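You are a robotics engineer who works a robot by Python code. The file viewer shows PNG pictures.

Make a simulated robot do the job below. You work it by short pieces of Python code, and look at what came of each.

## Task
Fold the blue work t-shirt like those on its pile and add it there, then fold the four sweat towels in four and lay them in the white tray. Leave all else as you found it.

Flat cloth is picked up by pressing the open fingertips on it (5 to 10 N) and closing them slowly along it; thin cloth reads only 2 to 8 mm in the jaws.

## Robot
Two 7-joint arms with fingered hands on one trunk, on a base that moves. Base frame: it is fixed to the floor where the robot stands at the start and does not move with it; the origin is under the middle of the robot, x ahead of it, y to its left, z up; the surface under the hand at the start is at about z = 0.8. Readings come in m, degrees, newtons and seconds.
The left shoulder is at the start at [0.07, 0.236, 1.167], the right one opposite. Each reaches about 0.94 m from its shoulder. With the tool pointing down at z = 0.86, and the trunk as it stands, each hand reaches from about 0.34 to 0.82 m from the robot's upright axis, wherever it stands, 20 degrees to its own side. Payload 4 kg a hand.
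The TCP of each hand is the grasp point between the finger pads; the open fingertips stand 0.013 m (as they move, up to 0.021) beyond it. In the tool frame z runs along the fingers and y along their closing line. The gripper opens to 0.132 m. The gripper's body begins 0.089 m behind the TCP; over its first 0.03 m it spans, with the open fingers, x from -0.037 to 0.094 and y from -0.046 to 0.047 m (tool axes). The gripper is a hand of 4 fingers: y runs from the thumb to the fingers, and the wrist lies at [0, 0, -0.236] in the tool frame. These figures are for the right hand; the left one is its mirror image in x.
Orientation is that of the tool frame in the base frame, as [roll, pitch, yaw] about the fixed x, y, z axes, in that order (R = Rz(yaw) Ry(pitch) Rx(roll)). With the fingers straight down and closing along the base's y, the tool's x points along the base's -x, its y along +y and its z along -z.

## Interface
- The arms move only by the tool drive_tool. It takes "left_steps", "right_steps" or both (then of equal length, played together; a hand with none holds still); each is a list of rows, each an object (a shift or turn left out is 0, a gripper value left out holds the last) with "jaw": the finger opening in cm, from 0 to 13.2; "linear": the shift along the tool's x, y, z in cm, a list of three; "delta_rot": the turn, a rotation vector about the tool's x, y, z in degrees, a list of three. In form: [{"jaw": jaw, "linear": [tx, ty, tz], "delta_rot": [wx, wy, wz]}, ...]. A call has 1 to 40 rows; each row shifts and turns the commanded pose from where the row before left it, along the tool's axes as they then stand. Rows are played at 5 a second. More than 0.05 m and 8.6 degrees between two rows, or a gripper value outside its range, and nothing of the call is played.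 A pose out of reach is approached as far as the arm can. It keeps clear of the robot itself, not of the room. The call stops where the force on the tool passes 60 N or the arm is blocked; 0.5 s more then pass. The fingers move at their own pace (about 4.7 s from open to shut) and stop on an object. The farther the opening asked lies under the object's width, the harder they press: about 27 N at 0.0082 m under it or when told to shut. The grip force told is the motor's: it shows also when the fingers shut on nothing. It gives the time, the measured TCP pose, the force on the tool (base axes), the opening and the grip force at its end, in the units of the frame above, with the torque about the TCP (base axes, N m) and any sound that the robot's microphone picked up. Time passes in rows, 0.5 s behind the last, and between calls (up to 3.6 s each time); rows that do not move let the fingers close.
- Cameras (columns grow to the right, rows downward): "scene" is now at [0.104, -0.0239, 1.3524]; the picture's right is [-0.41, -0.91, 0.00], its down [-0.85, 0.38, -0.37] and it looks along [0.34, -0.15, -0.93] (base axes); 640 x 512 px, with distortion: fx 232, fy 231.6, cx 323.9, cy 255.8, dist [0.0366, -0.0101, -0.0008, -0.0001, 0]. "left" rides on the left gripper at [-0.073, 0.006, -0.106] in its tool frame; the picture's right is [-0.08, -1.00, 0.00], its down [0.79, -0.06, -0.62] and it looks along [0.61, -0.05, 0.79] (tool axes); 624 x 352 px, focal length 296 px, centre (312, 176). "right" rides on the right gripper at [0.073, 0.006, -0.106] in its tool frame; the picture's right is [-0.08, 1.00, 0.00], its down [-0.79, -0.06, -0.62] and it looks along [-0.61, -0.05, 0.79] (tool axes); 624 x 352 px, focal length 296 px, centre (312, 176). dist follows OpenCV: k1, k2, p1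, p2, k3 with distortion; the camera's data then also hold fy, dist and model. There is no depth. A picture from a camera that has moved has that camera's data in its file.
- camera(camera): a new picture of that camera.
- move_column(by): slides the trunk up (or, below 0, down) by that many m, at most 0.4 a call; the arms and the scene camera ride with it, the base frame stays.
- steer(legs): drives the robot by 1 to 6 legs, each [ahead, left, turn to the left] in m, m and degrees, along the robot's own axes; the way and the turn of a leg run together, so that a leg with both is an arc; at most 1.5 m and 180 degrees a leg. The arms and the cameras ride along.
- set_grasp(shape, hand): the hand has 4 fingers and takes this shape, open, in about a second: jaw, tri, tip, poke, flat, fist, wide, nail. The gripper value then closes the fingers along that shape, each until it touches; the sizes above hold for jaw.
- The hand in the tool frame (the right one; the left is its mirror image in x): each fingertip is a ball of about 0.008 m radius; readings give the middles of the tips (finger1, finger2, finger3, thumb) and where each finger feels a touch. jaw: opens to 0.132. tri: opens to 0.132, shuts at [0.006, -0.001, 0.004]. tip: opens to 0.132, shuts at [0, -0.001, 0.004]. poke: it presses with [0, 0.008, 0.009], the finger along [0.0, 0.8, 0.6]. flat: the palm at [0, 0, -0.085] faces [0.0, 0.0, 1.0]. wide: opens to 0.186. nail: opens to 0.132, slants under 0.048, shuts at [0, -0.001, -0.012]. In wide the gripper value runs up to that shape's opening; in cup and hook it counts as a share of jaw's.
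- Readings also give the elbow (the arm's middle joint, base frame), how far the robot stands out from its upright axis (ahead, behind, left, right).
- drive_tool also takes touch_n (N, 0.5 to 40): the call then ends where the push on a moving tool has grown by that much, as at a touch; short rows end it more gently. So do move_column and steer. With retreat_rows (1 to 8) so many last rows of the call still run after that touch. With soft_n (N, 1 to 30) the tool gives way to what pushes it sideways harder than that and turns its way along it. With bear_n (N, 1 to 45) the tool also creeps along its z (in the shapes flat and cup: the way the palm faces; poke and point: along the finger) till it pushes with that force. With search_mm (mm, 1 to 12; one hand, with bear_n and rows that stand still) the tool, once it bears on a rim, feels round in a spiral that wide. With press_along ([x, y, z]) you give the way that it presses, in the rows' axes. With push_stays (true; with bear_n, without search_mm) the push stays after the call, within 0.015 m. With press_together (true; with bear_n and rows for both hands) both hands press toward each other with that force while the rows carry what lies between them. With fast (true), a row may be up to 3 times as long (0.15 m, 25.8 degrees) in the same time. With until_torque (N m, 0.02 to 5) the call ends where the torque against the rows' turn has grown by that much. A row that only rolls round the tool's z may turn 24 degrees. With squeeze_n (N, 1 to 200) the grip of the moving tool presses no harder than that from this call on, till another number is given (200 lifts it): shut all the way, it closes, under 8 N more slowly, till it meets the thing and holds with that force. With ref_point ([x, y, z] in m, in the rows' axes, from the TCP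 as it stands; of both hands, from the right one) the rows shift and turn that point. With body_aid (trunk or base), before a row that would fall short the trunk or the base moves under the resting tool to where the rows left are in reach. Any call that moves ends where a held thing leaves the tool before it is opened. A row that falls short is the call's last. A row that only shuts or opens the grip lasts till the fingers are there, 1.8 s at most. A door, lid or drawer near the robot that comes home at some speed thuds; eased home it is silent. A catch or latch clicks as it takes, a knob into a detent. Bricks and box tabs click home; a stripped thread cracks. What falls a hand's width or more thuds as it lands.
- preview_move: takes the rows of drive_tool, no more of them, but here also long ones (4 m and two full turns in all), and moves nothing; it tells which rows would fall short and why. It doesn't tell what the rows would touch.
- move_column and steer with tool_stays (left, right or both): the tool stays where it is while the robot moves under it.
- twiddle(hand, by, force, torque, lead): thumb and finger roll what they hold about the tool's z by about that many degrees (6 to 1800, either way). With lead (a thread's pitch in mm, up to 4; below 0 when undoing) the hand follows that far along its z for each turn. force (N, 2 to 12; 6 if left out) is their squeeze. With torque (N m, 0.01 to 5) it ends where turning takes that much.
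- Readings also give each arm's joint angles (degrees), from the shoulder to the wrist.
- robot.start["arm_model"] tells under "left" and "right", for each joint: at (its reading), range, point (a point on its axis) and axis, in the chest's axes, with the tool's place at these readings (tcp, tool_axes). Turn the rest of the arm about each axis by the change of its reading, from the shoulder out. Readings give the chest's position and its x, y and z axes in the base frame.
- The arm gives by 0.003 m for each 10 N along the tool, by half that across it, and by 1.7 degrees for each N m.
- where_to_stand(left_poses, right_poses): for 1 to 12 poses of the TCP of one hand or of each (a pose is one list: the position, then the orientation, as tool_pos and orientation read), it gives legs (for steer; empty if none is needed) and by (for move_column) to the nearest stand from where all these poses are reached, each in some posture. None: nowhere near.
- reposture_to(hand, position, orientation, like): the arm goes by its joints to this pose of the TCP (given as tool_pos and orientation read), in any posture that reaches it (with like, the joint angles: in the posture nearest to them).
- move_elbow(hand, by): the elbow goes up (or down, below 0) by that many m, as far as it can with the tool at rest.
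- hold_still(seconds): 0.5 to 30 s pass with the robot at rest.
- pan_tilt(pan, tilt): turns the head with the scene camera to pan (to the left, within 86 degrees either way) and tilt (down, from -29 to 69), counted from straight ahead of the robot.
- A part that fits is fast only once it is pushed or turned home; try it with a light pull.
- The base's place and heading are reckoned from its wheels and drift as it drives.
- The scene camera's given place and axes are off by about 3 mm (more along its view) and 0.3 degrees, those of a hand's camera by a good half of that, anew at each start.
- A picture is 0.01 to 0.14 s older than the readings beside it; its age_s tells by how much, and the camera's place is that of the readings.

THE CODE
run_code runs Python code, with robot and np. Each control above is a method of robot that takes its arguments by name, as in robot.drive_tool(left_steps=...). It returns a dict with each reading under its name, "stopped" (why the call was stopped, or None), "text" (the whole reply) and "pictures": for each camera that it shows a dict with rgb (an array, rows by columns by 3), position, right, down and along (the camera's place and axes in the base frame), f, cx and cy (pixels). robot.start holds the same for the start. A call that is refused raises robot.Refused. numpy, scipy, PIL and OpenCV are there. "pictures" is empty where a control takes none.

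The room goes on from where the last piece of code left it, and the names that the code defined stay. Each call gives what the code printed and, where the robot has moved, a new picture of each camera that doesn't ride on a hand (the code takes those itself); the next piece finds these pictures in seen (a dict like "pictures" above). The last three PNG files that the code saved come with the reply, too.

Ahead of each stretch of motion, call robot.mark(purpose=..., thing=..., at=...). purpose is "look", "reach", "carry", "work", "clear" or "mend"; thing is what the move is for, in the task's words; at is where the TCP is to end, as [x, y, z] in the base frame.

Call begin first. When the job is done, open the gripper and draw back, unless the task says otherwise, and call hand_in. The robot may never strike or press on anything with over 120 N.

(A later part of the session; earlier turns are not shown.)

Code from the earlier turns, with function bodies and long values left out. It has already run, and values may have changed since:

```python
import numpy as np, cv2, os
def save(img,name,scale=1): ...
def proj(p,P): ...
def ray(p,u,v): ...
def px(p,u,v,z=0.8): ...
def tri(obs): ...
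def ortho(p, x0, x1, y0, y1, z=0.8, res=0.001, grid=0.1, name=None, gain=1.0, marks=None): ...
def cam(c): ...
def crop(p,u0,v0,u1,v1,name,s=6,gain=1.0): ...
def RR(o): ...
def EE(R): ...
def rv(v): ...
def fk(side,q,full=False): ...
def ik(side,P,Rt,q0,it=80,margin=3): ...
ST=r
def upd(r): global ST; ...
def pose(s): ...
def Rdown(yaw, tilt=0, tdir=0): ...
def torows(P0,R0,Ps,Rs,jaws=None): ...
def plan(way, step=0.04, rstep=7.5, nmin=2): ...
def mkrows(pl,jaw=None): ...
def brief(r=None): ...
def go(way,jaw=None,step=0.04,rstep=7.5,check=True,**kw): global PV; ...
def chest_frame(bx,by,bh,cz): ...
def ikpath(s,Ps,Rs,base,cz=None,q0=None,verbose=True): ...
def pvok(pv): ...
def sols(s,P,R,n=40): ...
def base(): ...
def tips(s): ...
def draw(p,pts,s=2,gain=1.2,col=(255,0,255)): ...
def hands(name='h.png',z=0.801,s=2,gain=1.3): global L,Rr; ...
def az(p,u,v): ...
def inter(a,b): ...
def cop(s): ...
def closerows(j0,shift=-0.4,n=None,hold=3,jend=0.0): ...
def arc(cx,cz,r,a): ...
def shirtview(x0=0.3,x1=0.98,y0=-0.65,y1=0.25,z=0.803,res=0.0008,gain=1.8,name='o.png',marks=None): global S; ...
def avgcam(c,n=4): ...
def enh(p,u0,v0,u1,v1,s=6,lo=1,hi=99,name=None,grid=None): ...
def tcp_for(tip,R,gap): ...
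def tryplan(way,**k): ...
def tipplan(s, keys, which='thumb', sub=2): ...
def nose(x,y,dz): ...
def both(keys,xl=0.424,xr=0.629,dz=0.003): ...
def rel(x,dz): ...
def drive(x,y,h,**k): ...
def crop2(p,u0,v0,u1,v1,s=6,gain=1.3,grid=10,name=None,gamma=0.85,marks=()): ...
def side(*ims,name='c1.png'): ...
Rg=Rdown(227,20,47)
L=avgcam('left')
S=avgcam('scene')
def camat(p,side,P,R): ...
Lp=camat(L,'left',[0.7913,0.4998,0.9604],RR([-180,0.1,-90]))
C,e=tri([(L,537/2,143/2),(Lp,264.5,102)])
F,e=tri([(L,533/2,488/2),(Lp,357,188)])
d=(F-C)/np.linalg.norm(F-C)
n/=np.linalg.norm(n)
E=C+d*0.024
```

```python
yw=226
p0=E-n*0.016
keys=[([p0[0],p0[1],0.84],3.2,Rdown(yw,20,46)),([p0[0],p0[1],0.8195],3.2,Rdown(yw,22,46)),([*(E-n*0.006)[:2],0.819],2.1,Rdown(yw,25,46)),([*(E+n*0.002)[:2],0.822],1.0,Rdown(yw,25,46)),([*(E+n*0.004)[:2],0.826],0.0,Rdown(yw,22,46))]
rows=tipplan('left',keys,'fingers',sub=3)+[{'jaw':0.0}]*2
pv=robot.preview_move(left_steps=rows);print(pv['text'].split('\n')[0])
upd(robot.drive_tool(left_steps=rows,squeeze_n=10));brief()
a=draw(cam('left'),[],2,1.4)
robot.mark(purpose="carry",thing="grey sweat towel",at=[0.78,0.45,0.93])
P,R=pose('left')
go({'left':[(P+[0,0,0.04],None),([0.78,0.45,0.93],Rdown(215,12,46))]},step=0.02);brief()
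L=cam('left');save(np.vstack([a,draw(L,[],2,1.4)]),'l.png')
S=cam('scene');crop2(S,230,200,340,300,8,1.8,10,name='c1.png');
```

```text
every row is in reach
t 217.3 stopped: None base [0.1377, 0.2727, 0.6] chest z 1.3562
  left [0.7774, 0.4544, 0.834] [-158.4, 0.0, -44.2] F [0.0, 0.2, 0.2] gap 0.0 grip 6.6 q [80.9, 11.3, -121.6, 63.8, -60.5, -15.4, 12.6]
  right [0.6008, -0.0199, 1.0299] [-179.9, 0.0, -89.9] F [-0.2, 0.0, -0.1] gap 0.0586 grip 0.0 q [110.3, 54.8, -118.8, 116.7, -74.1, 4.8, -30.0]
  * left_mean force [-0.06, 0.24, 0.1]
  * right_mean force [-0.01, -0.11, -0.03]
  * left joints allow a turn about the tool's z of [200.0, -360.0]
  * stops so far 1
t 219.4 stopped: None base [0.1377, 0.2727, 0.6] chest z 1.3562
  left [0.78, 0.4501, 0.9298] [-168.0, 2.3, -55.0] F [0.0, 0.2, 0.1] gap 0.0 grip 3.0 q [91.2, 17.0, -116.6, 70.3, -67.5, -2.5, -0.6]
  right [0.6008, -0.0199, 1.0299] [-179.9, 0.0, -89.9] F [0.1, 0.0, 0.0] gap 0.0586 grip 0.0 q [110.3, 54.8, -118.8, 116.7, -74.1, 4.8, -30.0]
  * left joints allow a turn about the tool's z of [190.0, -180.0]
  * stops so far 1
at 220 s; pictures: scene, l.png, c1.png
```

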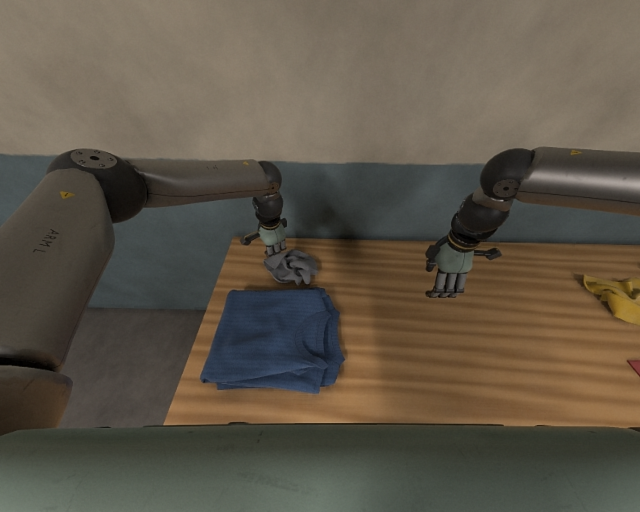

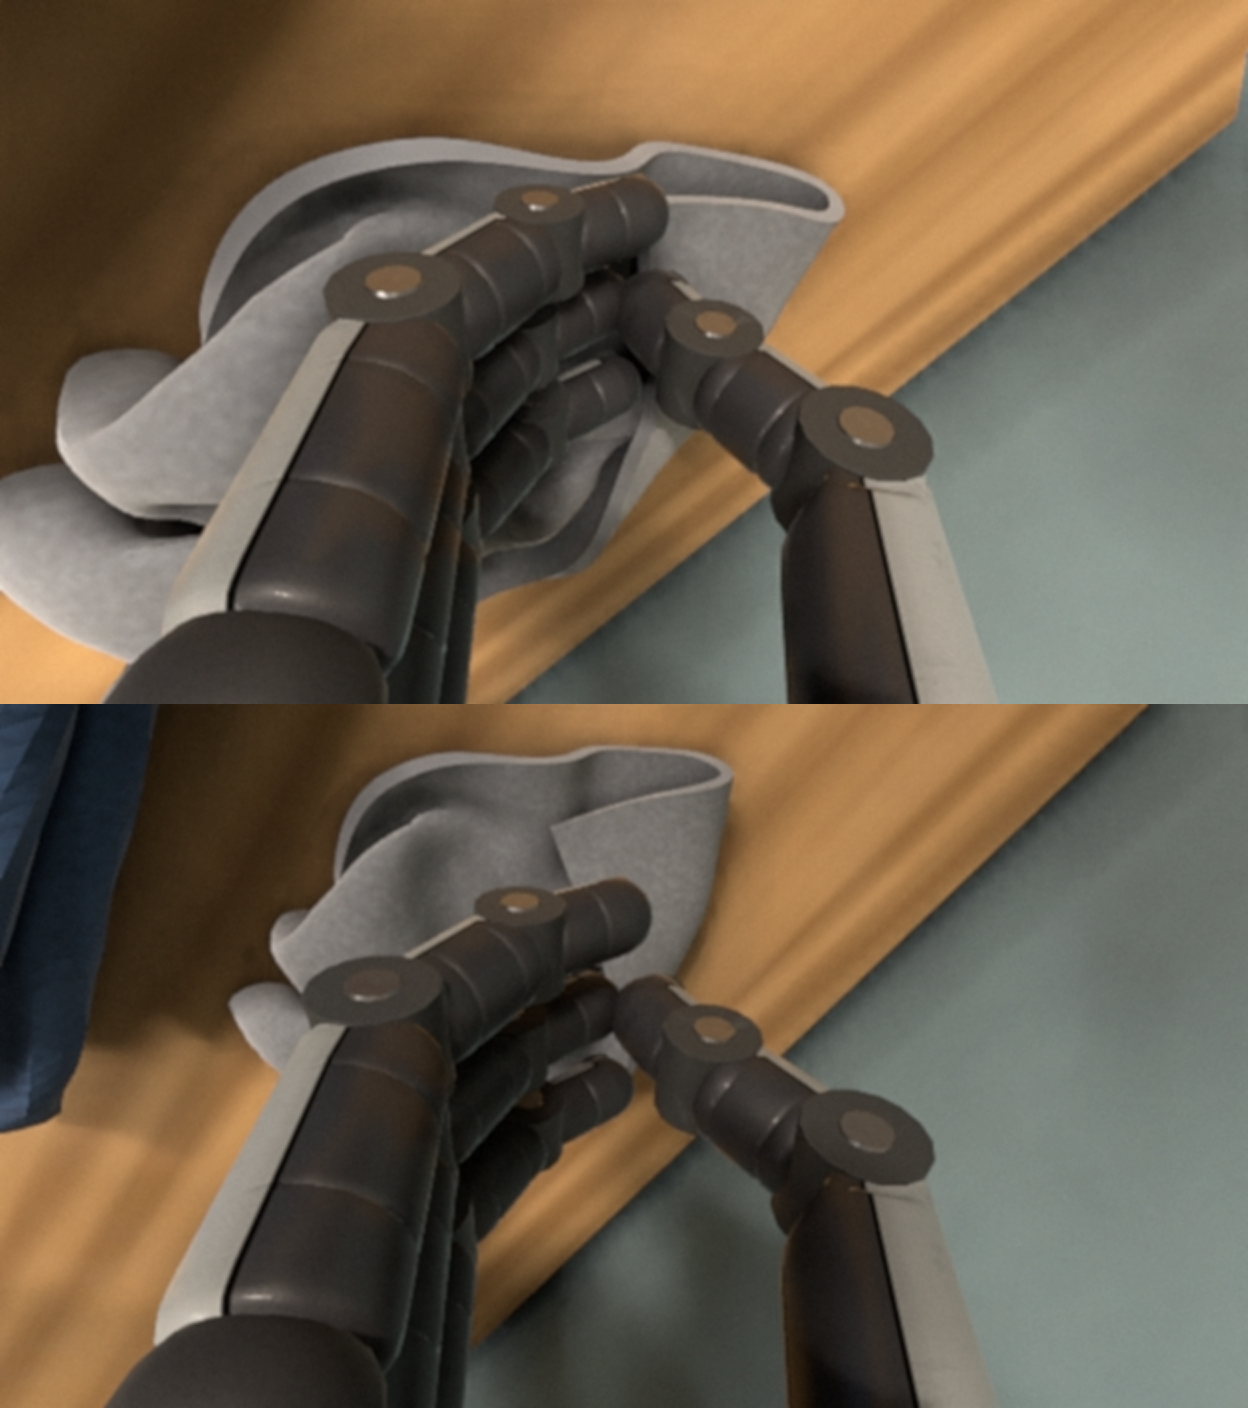

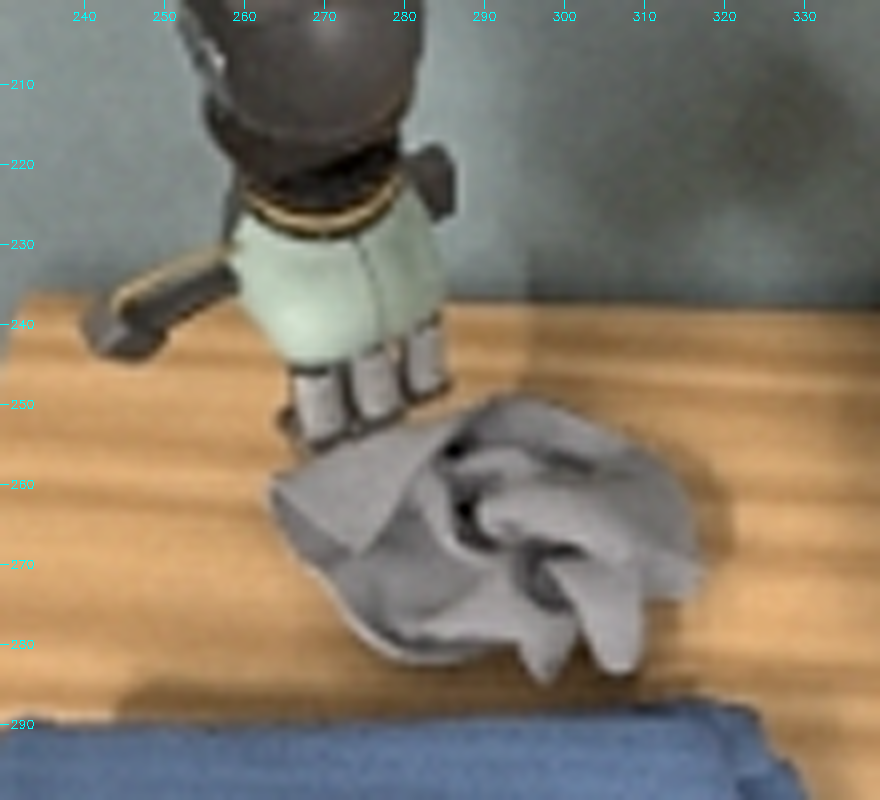

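```python
Lc=camat(L,'left',[0.7774,0.4544,0.834],RR([-158.4,0.0,-44.2]))
L=avgcam('left');S=avgcam('scene')
print('tip',tri([(L,731/2,(770-704)/2),(S,263,260)]),px(L,731/2,(770-704)/2,0.815),px(S,263,260,0.815))
print('corner',px(L,552/2,(827-704)/2,0.815),px(S,274,268.5,0.815),px(L,552/2,(827-704)/2,0.825),px(S,274,268.5,0.825))
print('fold',px(L,712/2,(900-704)/2,0.812),px(L,680/2,(975-704)/2,0.812))
side(ortho(L,0.68,0.92,0.28,0.56,z=0.815,res=0.0004,gain=1.4,grid=0.02),ortho(S,0.68,0.92,0.28,0.56,z=0.815,res=0.0004,gain=1.7,grid=0.02),name='o.png')
```

```text
tip (array([0.7986544 , 0.50756725, 0.84827048]), [array([ 0.1, -0.6]), array([ 0.1, -0.1])]) [0.81336462 0.51032932 0.815     ] [0.82332184 0.51888899 0.815     ]
corner [0.77253332 0.45643031 0.815     ] [0.78210056 0.46919182 0.815     ] [0.77004548 0.45798003 0.825     ] [0.77516241 0.46652992 0.825     ]
fold [0.84363793 0.47074899 0.812     ] [0.85579415 0.43715578 0.812     ]
at 223 s; pictures: o.png
```

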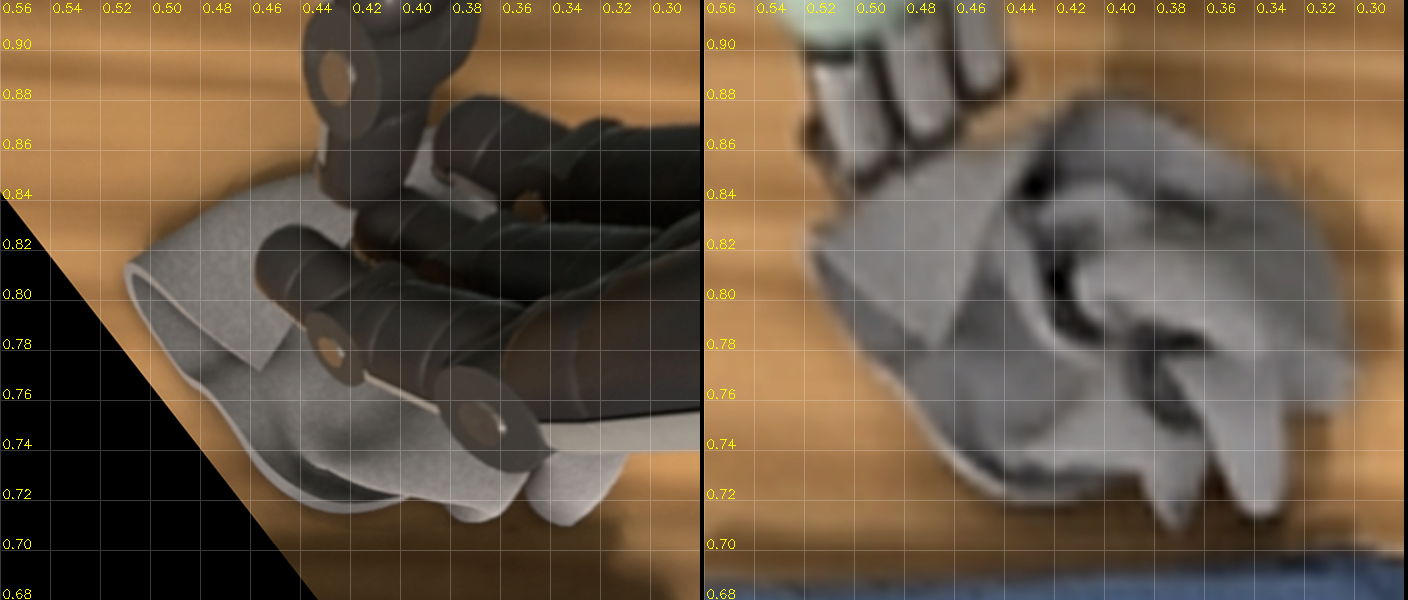

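```python
X,e=tri([(L,732/2,(772-704)/2),(Lc,843/2,210/2)]);print('tip',X,e,proj(S,X)-[263,260])
X2,e=tri([(L,230/2,(998-704)/2),(Lp,231,200)]);print('p2',X2,e,proj(S,X2)-[307,284])
X3,e=tri([(L,588/2,(750-704)/2),(Lc,650/2,145/2)]);print('low',X3,e)
off=proj(S,X)-[263,260]
print('corner',tri([(L,552/2,(827-704)/2),(S,274+off[0],268.7+off[1])]))
side(crop2(L,130,15,390,200,5,1.5,20))
```

```text
tip [0.81111752 0.50910458 0.82222244] [array([-0.2,  0.6]), array([ 0.4, -0.7])] [1.57555403 1.37439375]
p2 [0.70962584 0.3325301  0.81201598] [array([-0.1, -0.3]), array([0.1, 0.2])] [1.17862892 1.11957006]
low [0.77071652 0.48391877 0.80270343] [array([ 0.1, -0.3]), array([-0.2,  0.4])]
corner (array([0.76925506, 0.45883175, 0.82450889]), [array([-0.3, -1.9]), array([ 0.2, -0.2])])
at 223 s; pictures: c1.png
```

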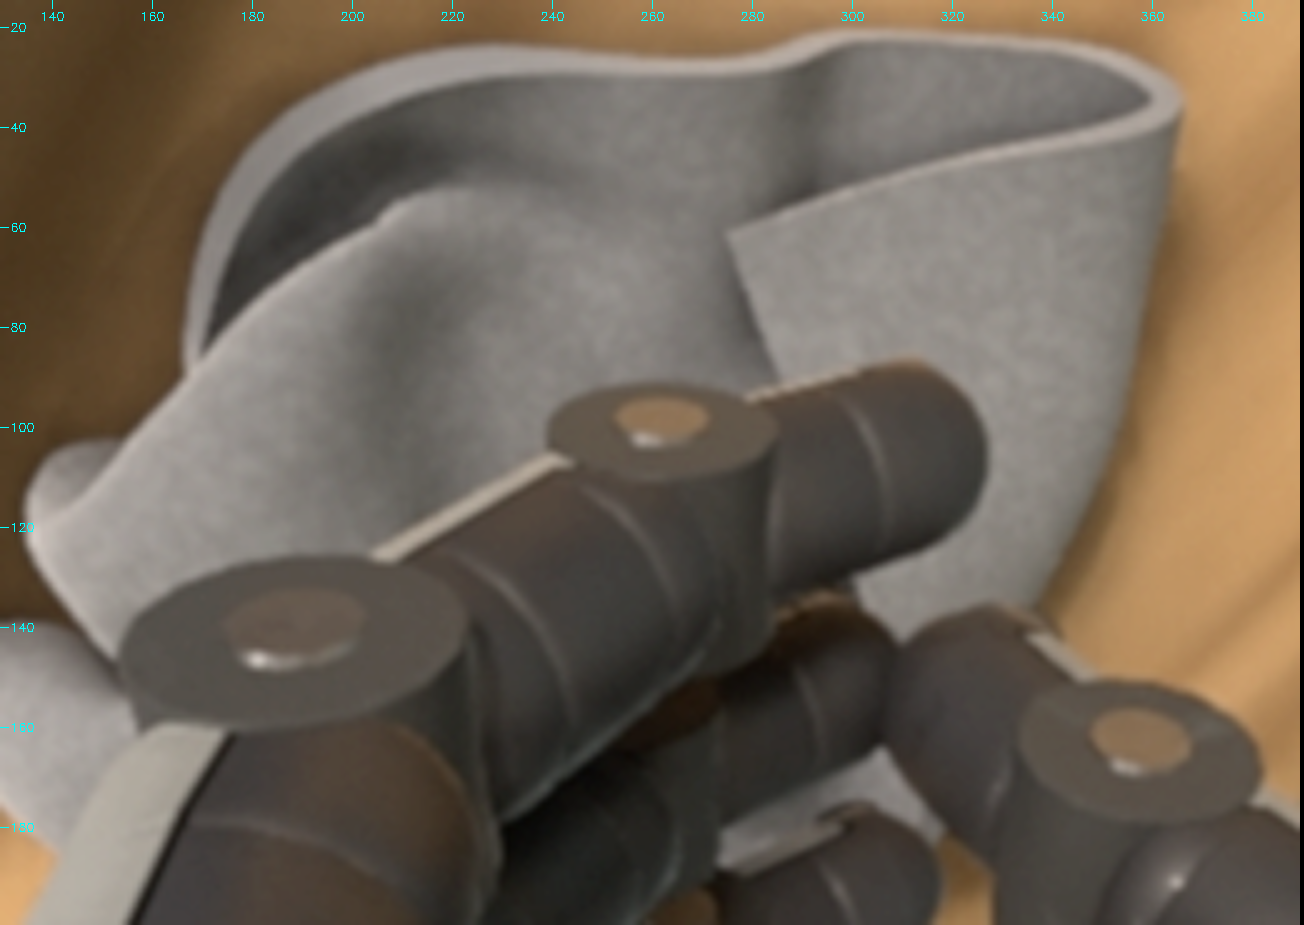

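```python
robot.mark(purpose="mend",thing="grey sweat towel",at=[0.79,0.467,0.825])
C=np.array([0.769,0.459,0.0]);d=np.array([np.cos(np.radians(50)),np.sin(np.radians(50)),0]);n=np.array([d[1],-d[0],0])
E=C+d*0.02;Rg=Rdown(140,33,-40)
p0=E-n*0.02
go({'left':[(tcp_for([0.765,0.475,0.885],Rdown(170,22,0),3.5),Rdown(170,22,0)),(tcp_for([p0[0],p0[1],0.84],Rg,3.5),Rg)]},jaw=3.5,step=0.02,rstep=7.5)
a=draw(cam('left'),[[0.769,0.459,0.8245]],2,1.4)
keys=[([p0[0],p0[1],0.8135],3.5,Rg),([*(E-n*0.004)[:2],0.813],3.5,Rg),([*(E+n*0.012)[:2],0.8135],3.5,Rg)]
upd(robot.drive_tool(left_steps=tipplan('left',keys,'fingers',sub=2)));brief()
L=cam('left');save(np.vstack([a,draw(L,[],2,1.4)]),'l.png')
```

```text
t 227.8 stopped: None base [0.1377, 0.2727, 0.6] chest z 1.356
  left [0.8044, 0.4534, 0.8308] [-146.8, -0.3, -130.1] F [-0.4, 0.4, -0.2] gap 0.0356 grip 0.1 q [76.8, 35.7, -120.1, 74.7, -17.6, -1.3, -89.6]
  right [0.601, -0.0197, 1.0298] [-180.0, 0.0, -89.9] F [0.1, -0.3, 0.0] gap 0.0586 grip 0.0 q [110.3, 54.7, -118.9, 116.7, -74.0, 4.9, -30.0]
  * left joints allow a turn about the tool's z of [100.0, -360.0]
  * stops so far 1
at 228 s; pictures: scene, l.png
```

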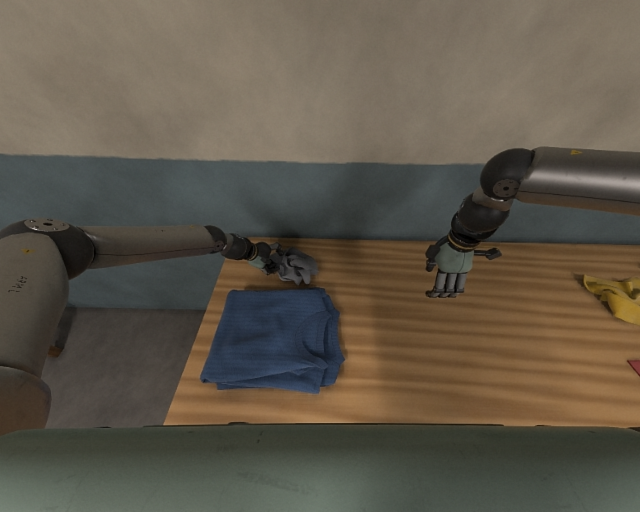

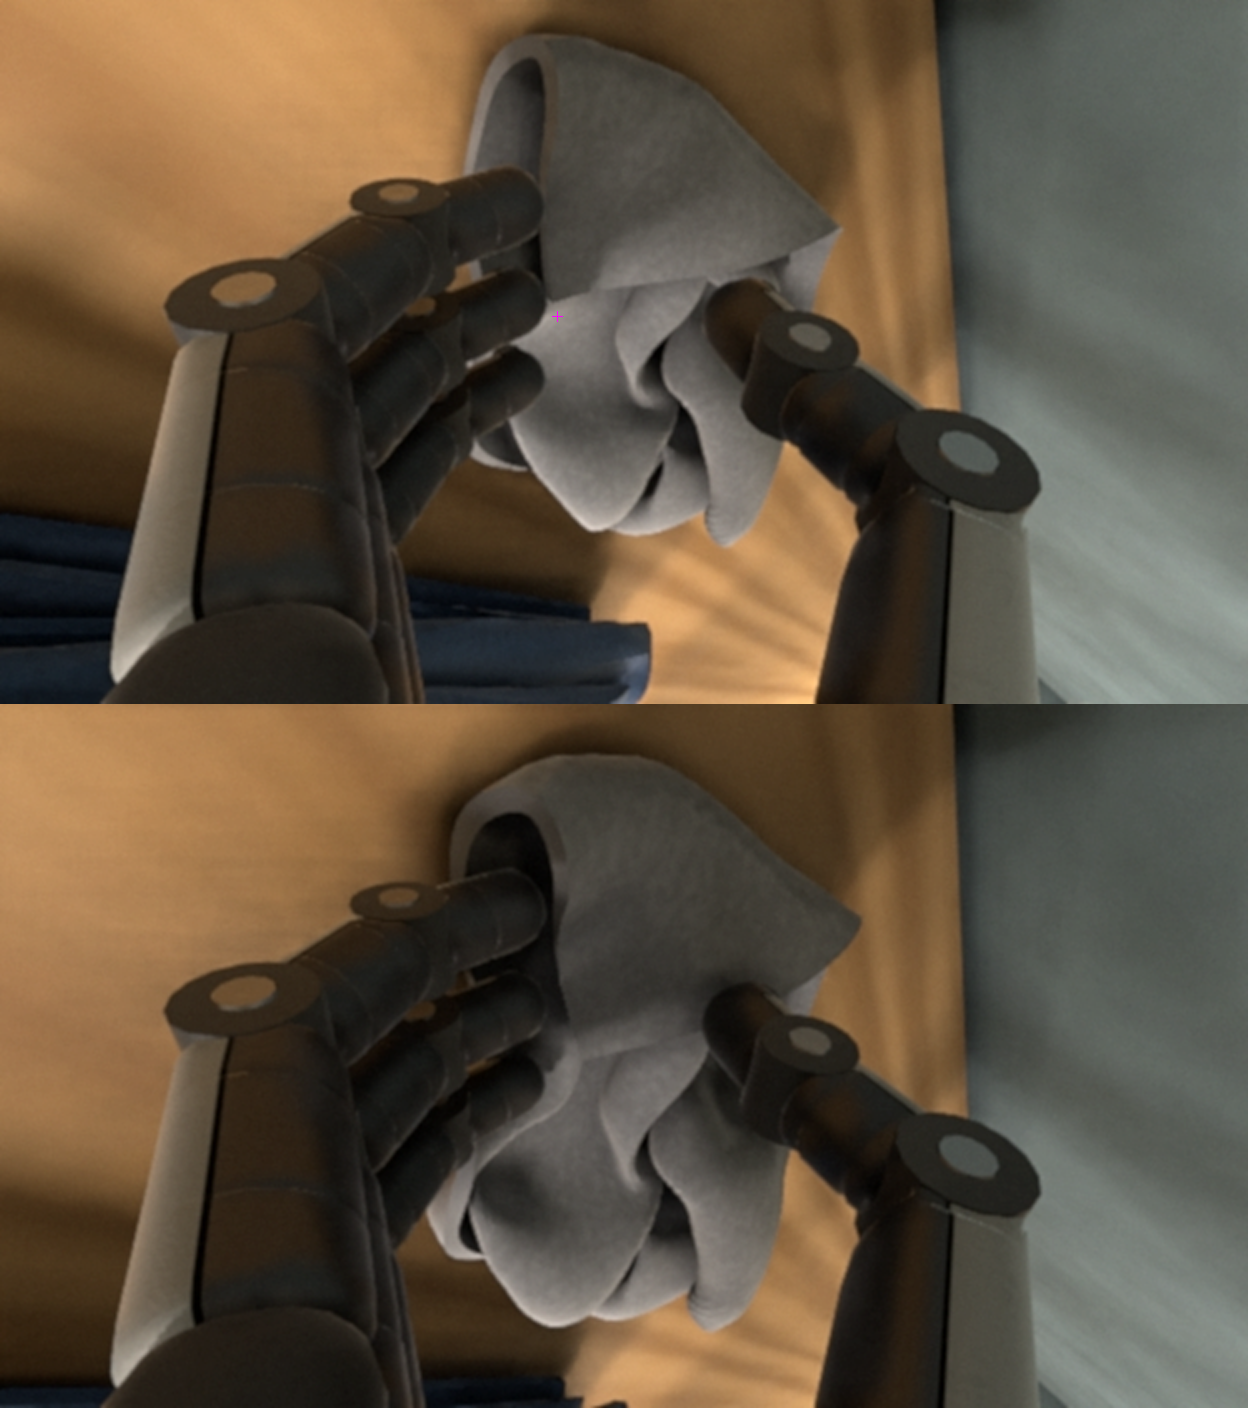

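```python
f0=tips('left')[1];f0[2]=0
keys=[([*(f0+n*0.005+d*0.003)[:2],0.816],3.5,Rdown(140,22,-40)),([*(f0+n*0.009+d*0.004)[:2],0.817],2.7,Rdown(140,14,-40)),([*(f0+n*0.011+d*0.004)[:2],0.817],1.5,Rdown(140,14,-40)),([*(f0+n*0.012+d*0.004)[:2],0.818],0.0,Rdown(140,14,-40))]
upd(robot.drive_tool(left_steps=tipplan('left',keys,'fingers',sub=3)+[{'jaw':0.0}]*2,squeeze_n=11));brief()
a=draw(cam('left'),[],2,1.4)
P,R=pose('left')
if ST['left_finger_gap']>0.0015 or ST['left_gripper_force']>9:
    robot.mark(purpose="carry",thing="grey sweat towel",at=[0.79,0.45,0.92])
    go({'left':[(P+[0,0,0.04],None),([0.79,0.45,0.92],Rdown(150,10,-30))]},step=0.02);brief()
L=cam('left');save(np.vstack([a,draw(L,[],2,1.4)]),'l.png')
S=cam('scene');crop2(S,230,200,340,300,8,1.8,10,name='c1.png');
```

```text
t 231.3 stopped: None base [0.1377, 0.2727, 0.6] chest z 1.356
  left [0.8077, 0.4557, 0.8252] [-165.8, 0.0, -130.2] F [0.0, 0.2, 0.3] gap 0.0048 grip 10.5 q [80.9, 21.0, -122.9, 58.7, -39.8, 9.1, -84.7]
  right [0.6008, -0.0197, 1.0299] [-179.9, 0.0, -89.9] F [-0.2, -0.1, -0.4] gap 0.0586 grip 0.1 q [110.3, 54.8, -118.9, 116.7, -74.1, 4.9, -30.0]
  * left_mean force [0.02, 0.3, 0.19]
  * right_mean force [-0.13, -0.18, -0.35]
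  * left joints allow a turn about the tool's z of [100.0, -360.0]
  * stops so far 1
t 232.3 stopped: stopped in row 4 (left hand): the held thing left the tool; the commanded pose is now the measured one base [0.1377, 0.2727, 0.6] chest z 1.3559
  left [0.8066, 0.4555, 0.8755] [-166.8, -0.1, -128.2] F [0.0, 0.3, -0.2] gap 0.0 grip 3.8 q [86.5, 23.6, -121.0, 65.4, -45.5, 8.1, -81.0]
  right [0.6007, -0.02, 1.0299] [-179.9, 0.0, -89.9] F [-0.2, 0.0, -0.3] gap 0.0586 grip 0.0 q [110.3, 54.8, -118.9, 116.7, -74.1, 4.9, -30.0]
  * left joints allow a turn about the tool's z of [110.0, -360.0]
  * stops so far 1
  * stopped in row 4 (left hand) the held thing left the tool; the commanded pose is now the measured one
at 232 s; pictures: scene, l.png, c1.png
```

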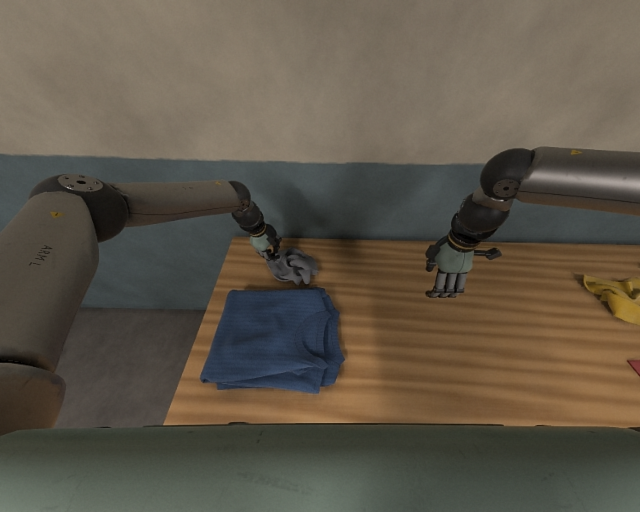

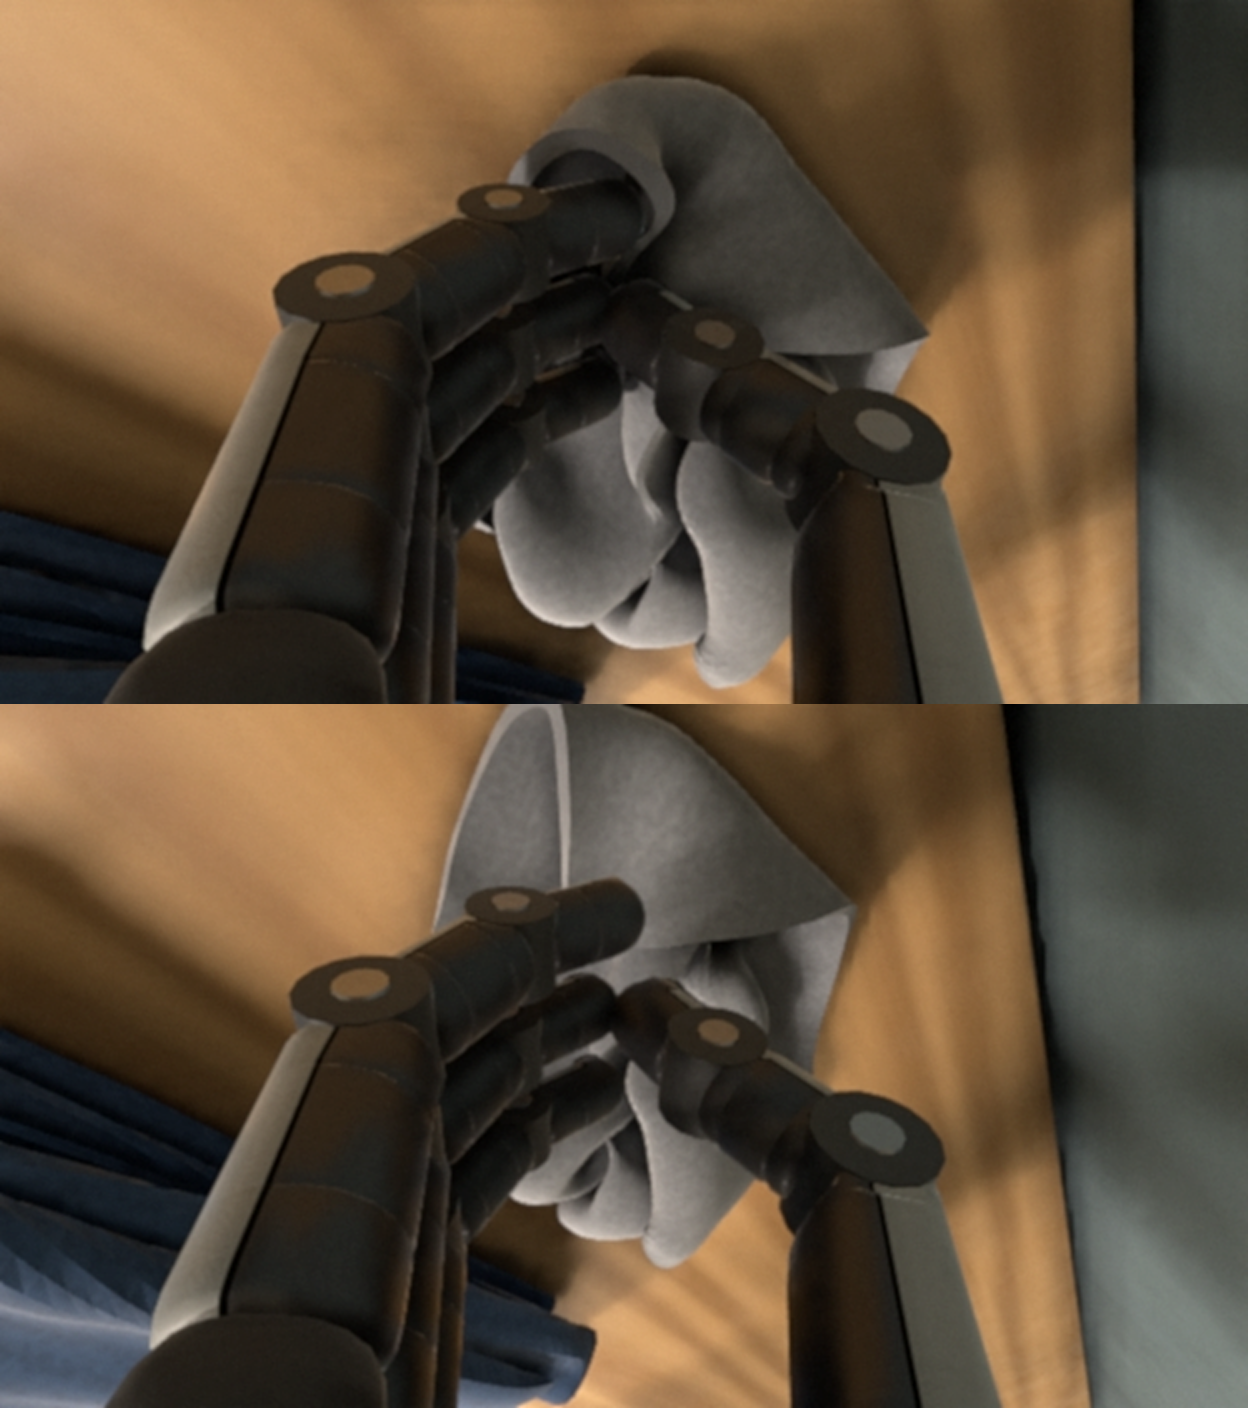

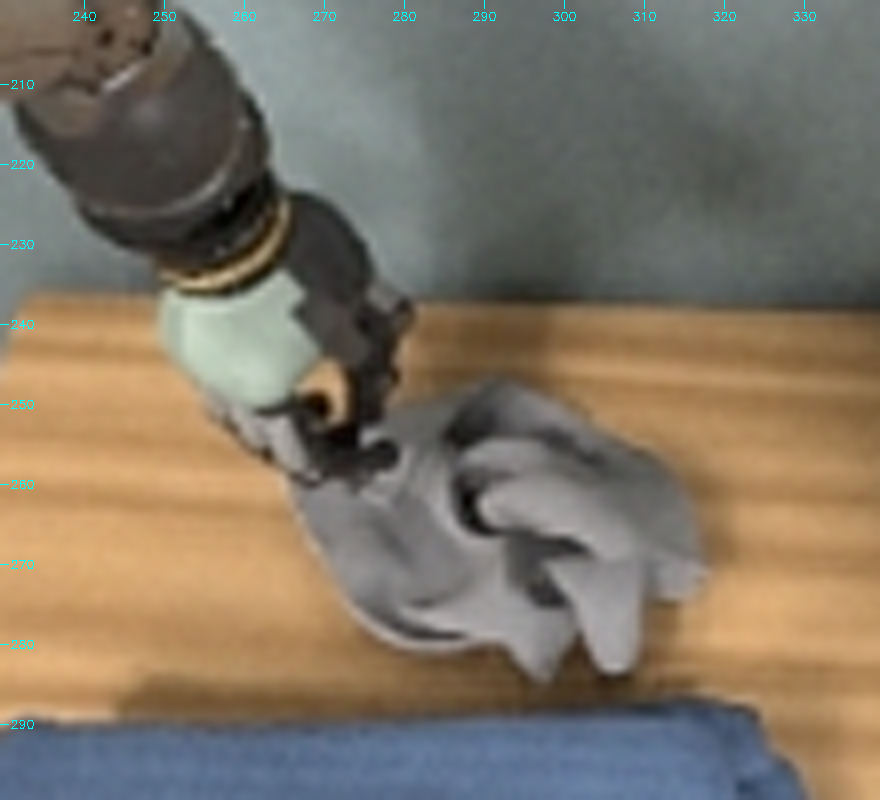

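```python
L=avgcam('left');S=avgcam('scene')
side(crop2(L,200,0,440,290,4,1.7,20),crop2(S,255,240,325,292,10,2.0,10))
for u,v in ((283,128),(427,101),(270,0),(350,119)):
    print(u,v,[np.round(px(L,u,v,z),3) for z in (0.82,0.83,0.84,0.85)])
    print('   ',[np.round(proj(S,px(L,u,v,z))-[1.4,1.3],1) for z in (0.82,0.83,0.84,0.85)])
```

```text
283 128 [array([0.794, 0.445, 0.82 ]), array([0.796, 0.451, 0.83 ]), array([0.799, 0.456, 0.84 ]), array([0.801, 0.462, 0.85 ])]
    [array([278.9, 263.9]), array([277.2, 262. ]), array([275.4, 260. ]), array([273.6, 257.9])]
427 101 [array([0.877, 0.4  , 0.82 ]), array([0.873, 0.408, 0.83 ]), array([0.87 , 0.416, 0.84 ]), array([0.867, 0.425, 0.85 ])]
    [array([292.4, 247.8]), array([290. , 246.8]), array([287.6, 245.8]), array([285.1, 244.7])]
270 0 [array([0.83 , 0.502, 0.82 ]), array([0.83 , 0.504, 0.83 ]), array([0.83 , 0.506, 0.84 ]), array([0.83 , 0.508, 0.85 ])]
    [array([265.7, 256.6]), array([264.8, 255.1]), array([263.8, 253.6]), array([262.8, 252. ])]
350 119 [array([0.83 , 0.423, 0.82 ]), array([0.83 , 0.429, 0.83 ]), array([0.83 , 0.436, 0.84 ]), array([0.83 , 0.443, 0.85 ])]
    [array([285.7, 256.7]), array([283.6, 255.2]), array([281.5, 253.6]), array([279.4, 252.1])]
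at 232 s; pictures: c1.png
```

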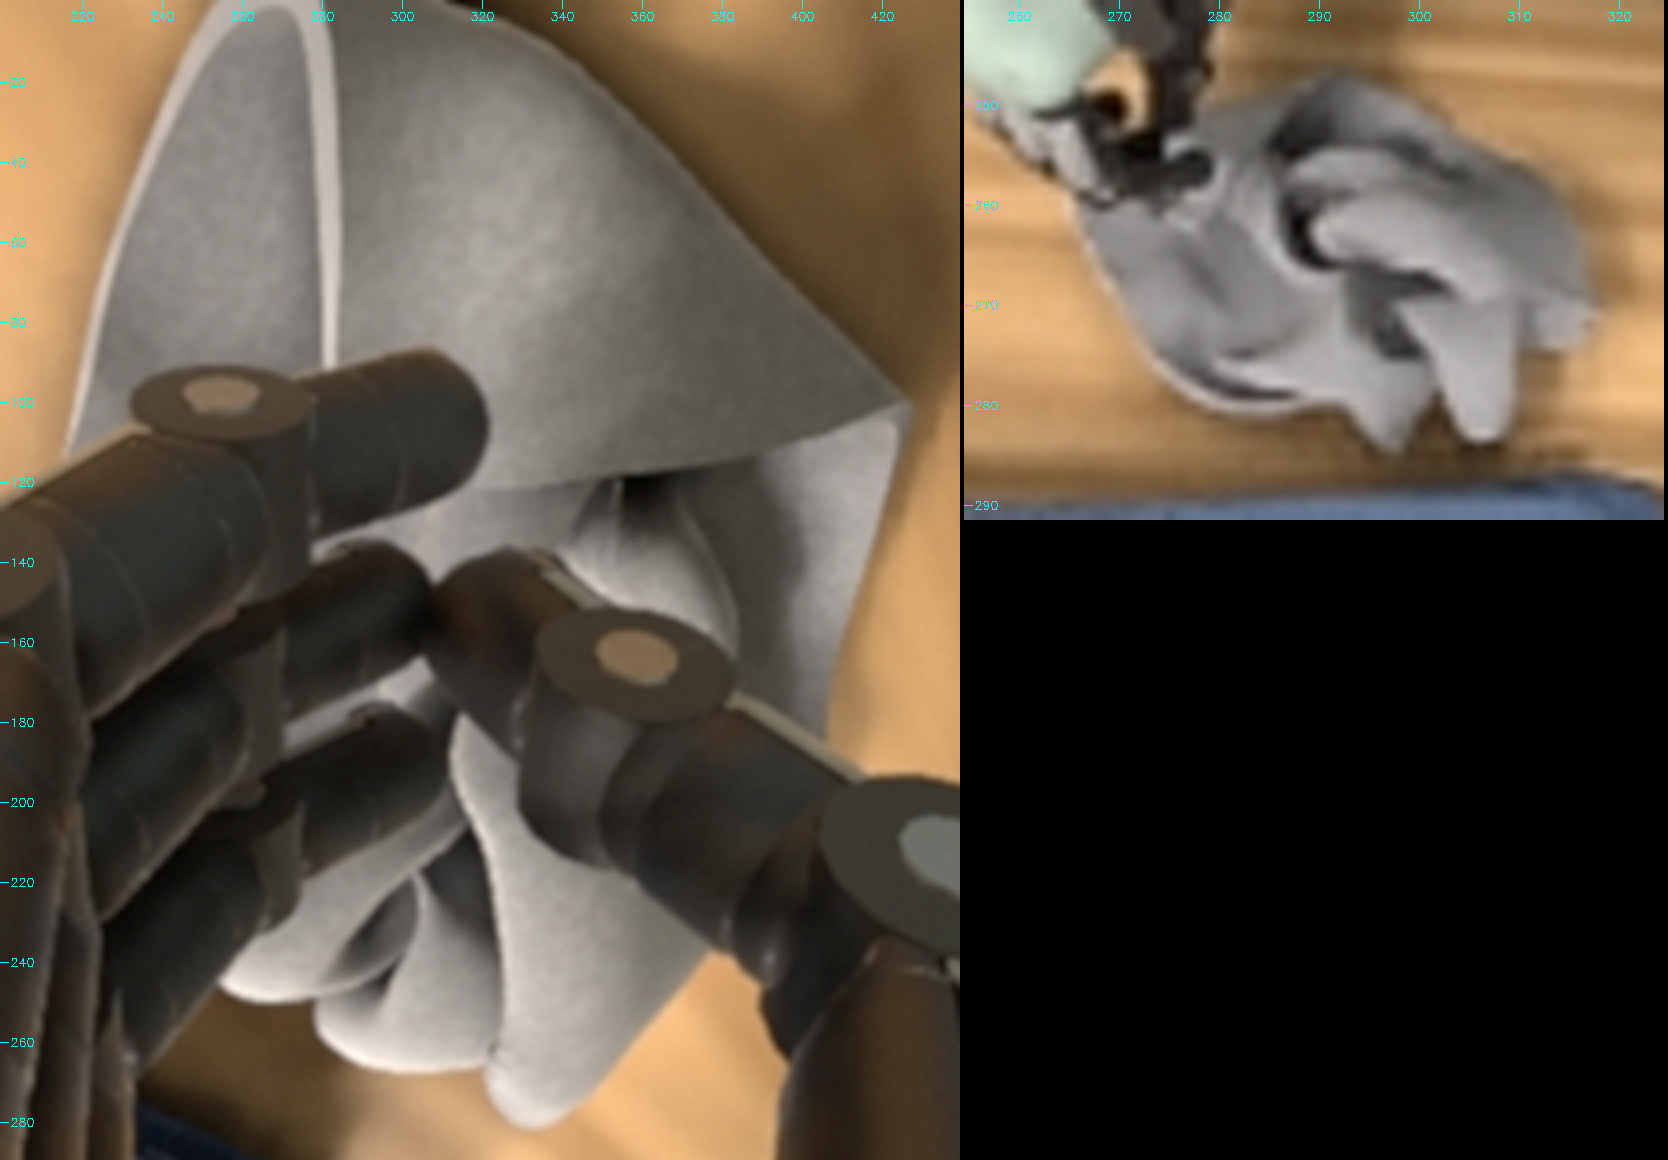

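```python
brief()
S=avgcam('scene',3); L=avgcam('left',3)
save(S['rgb'],'s.png'); save(L['rgb'],'l.png')
```

```text
t 232.3 stopped: stopped in row 4 (left hand): the held thing left the tool; the commanded pose is now the measured one base [0.1377, 0.2727, 0.6] chest z 1.3559
  left [0.8066, 0.4555, 0.8755] [-166.8, -0.1, -128.2] F [0.0, 0.3, -0.2] gap 0.0 grip 3.8 q [86.5, 23.6, -121.0, 65.4, -45.5, 8.1, -81.0]
  right [0.6007, -0.02, 1.0299] [-179.9, 0.0, -89.9] F [-0.2, 0.0, -0.3] gap 0.0586 grip 0.0 q [110.3, 54.8, -118.9, 116.7, -74.1, 4.9, -30.0]
  * left joints allow a turn about the tool's z of [110.0, -360.0]
  * stops so far 1
  * stopped in row 4 (left hand) the held thing left the tool; the commanded pose is now the measured one
at 232 s; pictures: s.png, l.png
```

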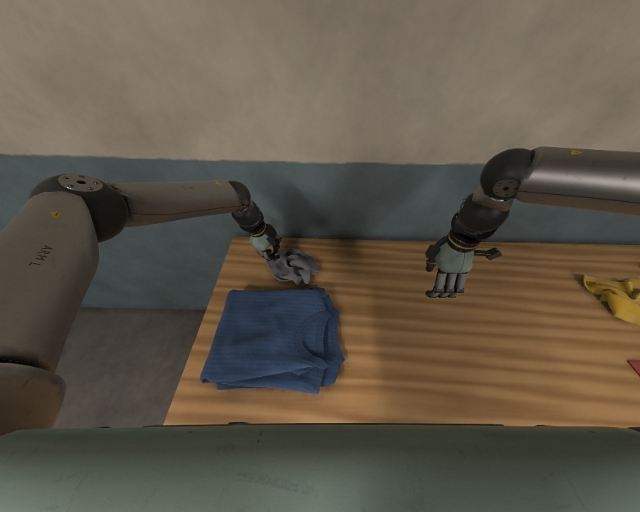

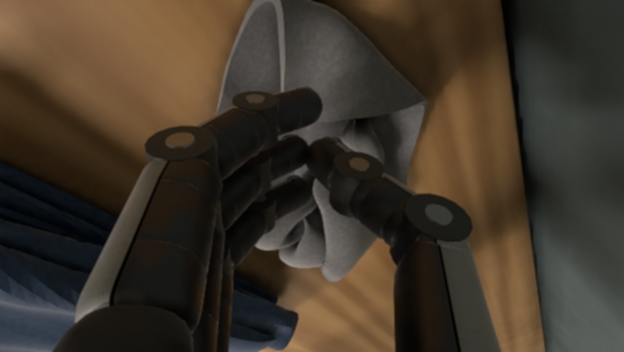

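```python
print(tips('left'))
crop2(S,240,225,340,300,s=10,gain=1.5,name='c.png')
save(draw(L,[],2,1.5),'l.png')
print(ST['text'])
```

```text
[[0.81780059 0.47619416 0.86928401]
 [0.80123509 0.46046869 0.86803743]
 [0.78838717 0.44029739 0.86976646]
 [0.81163474 0.45242683 0.87461284]]
clock: 232.3
left_tool_pos: [0.8066, 0.4555, 0.8755]
left_orientation: [-166.8, -0.1, -128.2]
left_force: [0.0, 0.3, -0.2]
left_wrist_torque: [-0.07, -0.02, 0.0]
left_finger_gap: 0.0
left_gripper_force: 3.8
left_shape: jaw
left_fingertips: [[-0.0232, 0.0053, 0.0051], [-0.0006, 0.0088, 0.0056], [0.0232, 0.0061, 0.0045], [-0.0007, -0.0055, 0.0022]]
left_joint angles: [86.5, 23.6, -121.0, 65.4, -45.5, 8.1, -81.0]
left_elbow: [0.5321, 0.6231, 1.3192]
right_tool_pos: [0.6007, -0.02, 1.0299]
right_orientation: [-179.9, 0.0, -89.9]
right_force: [-0.2, 0.0, -0.3]
right_wrist_torque: [0.0, -0.02, -0.01]
right_finger_gap: 0.0586
right_gripper_force: 0.0
right_shape: jaw
right_fingertips: [[0.0233, 0.0375, 0.0067], [0.0006, 0.0374, 0.0058], [-0.0234, 0.0379, 0.0066], [-0.0003, -0.0397, 0.0042]]
right_joint angles: [110.3, 54.8, -118.9, 116.7, -74.1, 4.9, -30.0]
right_elbow: [0.4251, -0.231, 1.419]
left joints allow a turn about the tool's z of: [110.0, -360.0]
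trunk travel left (down, up): [-0.835, 0.105]
robot x, y, heading: [0.1377, 0.2727, 0.6]
stands out: [0.72, 0.29, 0.44, 0.58]
chest position: [0.1393, 0.2698, 1.3559]
chest axes: [[1.0, 0.0073, -0.0018], [-0.0073, 1.0, 0.0005], [0.0018, -0.0005, 1.0]]
head pan, tilt: [0.0, 51.9]
stops so far: 1
stopped in row 4 (left hand): the held thing left the tool; the commanded pose is now the measured one
at 232 s; pictures: c.png, l.png
```

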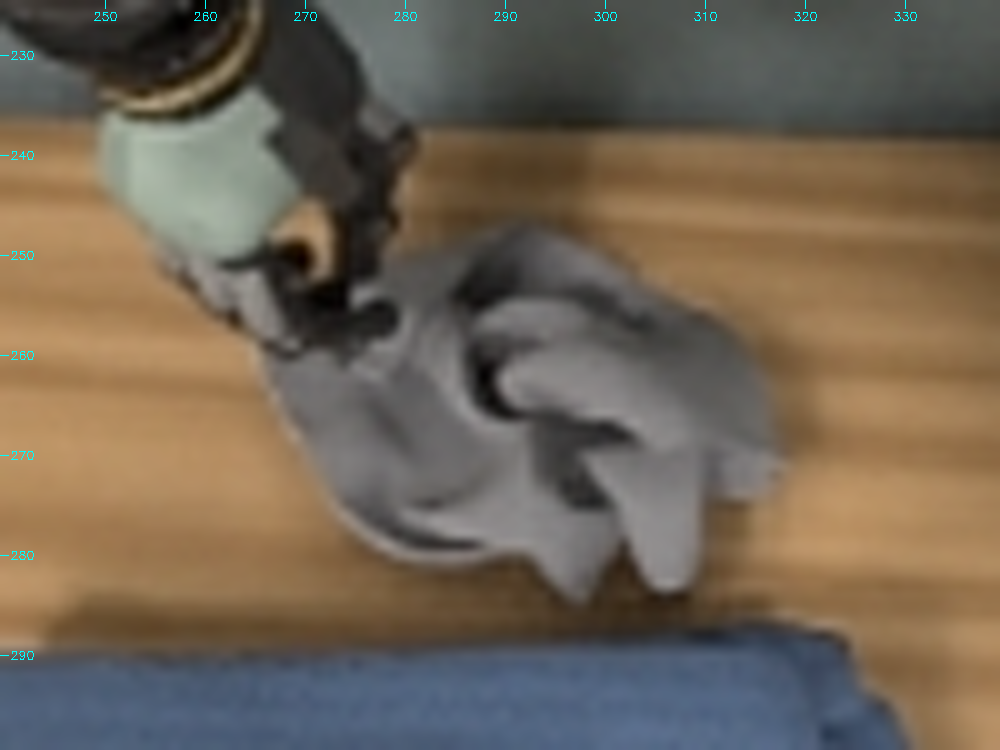

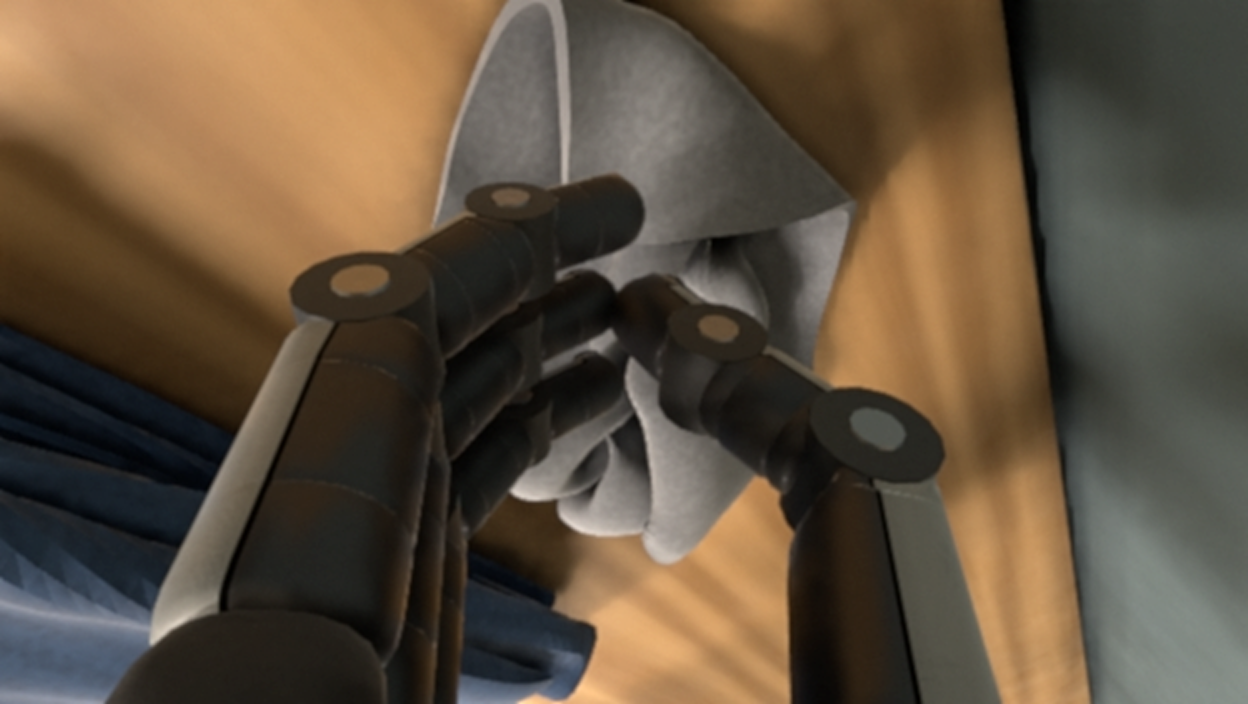

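```python
L_prev=L
Rg=Rdown(200,25,20)
Pp=tcp_for([0.768,0.441,0.865],Rg,5.5);print(Pp)
robot.mark(purpose='mend',thing='grey sweat towel corner',at=[float(x) for x in Pp])
go({'left':[(Pp,Rg)]},jaw=5.5,rstep=7.5)
brief()
L=avgcam('left',3);S=avgcam('scene',3)
print(tips('left'))
save(draw(L,[[0.796,0.451,0.83],[0.83,0.505,0.825],[0.873,0.408,0.83]],2,1.5),'l.png')
crop2(S,240,225,340,300,s=10,gain=1.5,name='c.png',marks=[[0.796,0.451,0.83],[0.83,0.505,0.825],[0.873,0.408,0.83]]);
```

```text
[0.79624794 0.45128141 0.88453449]
t 234.6 stopped: None base [0.1377, 0.2727, 0.6] chest z 1.356
  left [0.7961, 0.4508, 0.8848] [-155.0, 0.0, -70.0] F [0.1, 0.4, -0.2] gap 0.0546 grip 0.0 q [79.9, 24.1, -107.5, 77.5, -59.0, -28.4, -18.8]
  right [0.6008, -0.0197, 1.0299] [-179.9, 0.0, -89.9] F [-0.4, 0.0, -0.2] gap 0.0586 grip 0.1 q [110.3, 54.7, -118.9, 116.7, -74.1, 4.9, -30.0]
  * left joints allow a turn about the tool's z of [170.0, -360.0]
  * stops so far 1
[[0.76037148 0.46237839 0.8652533 ]
 [0.76935792 0.44010892 0.8660807 ]
 [0.77581471 0.4191535  0.86512651]
 [0.82939885 0.46260054 0.89730095]]
at 235 s; pictures: scene, l.png, c.png
```

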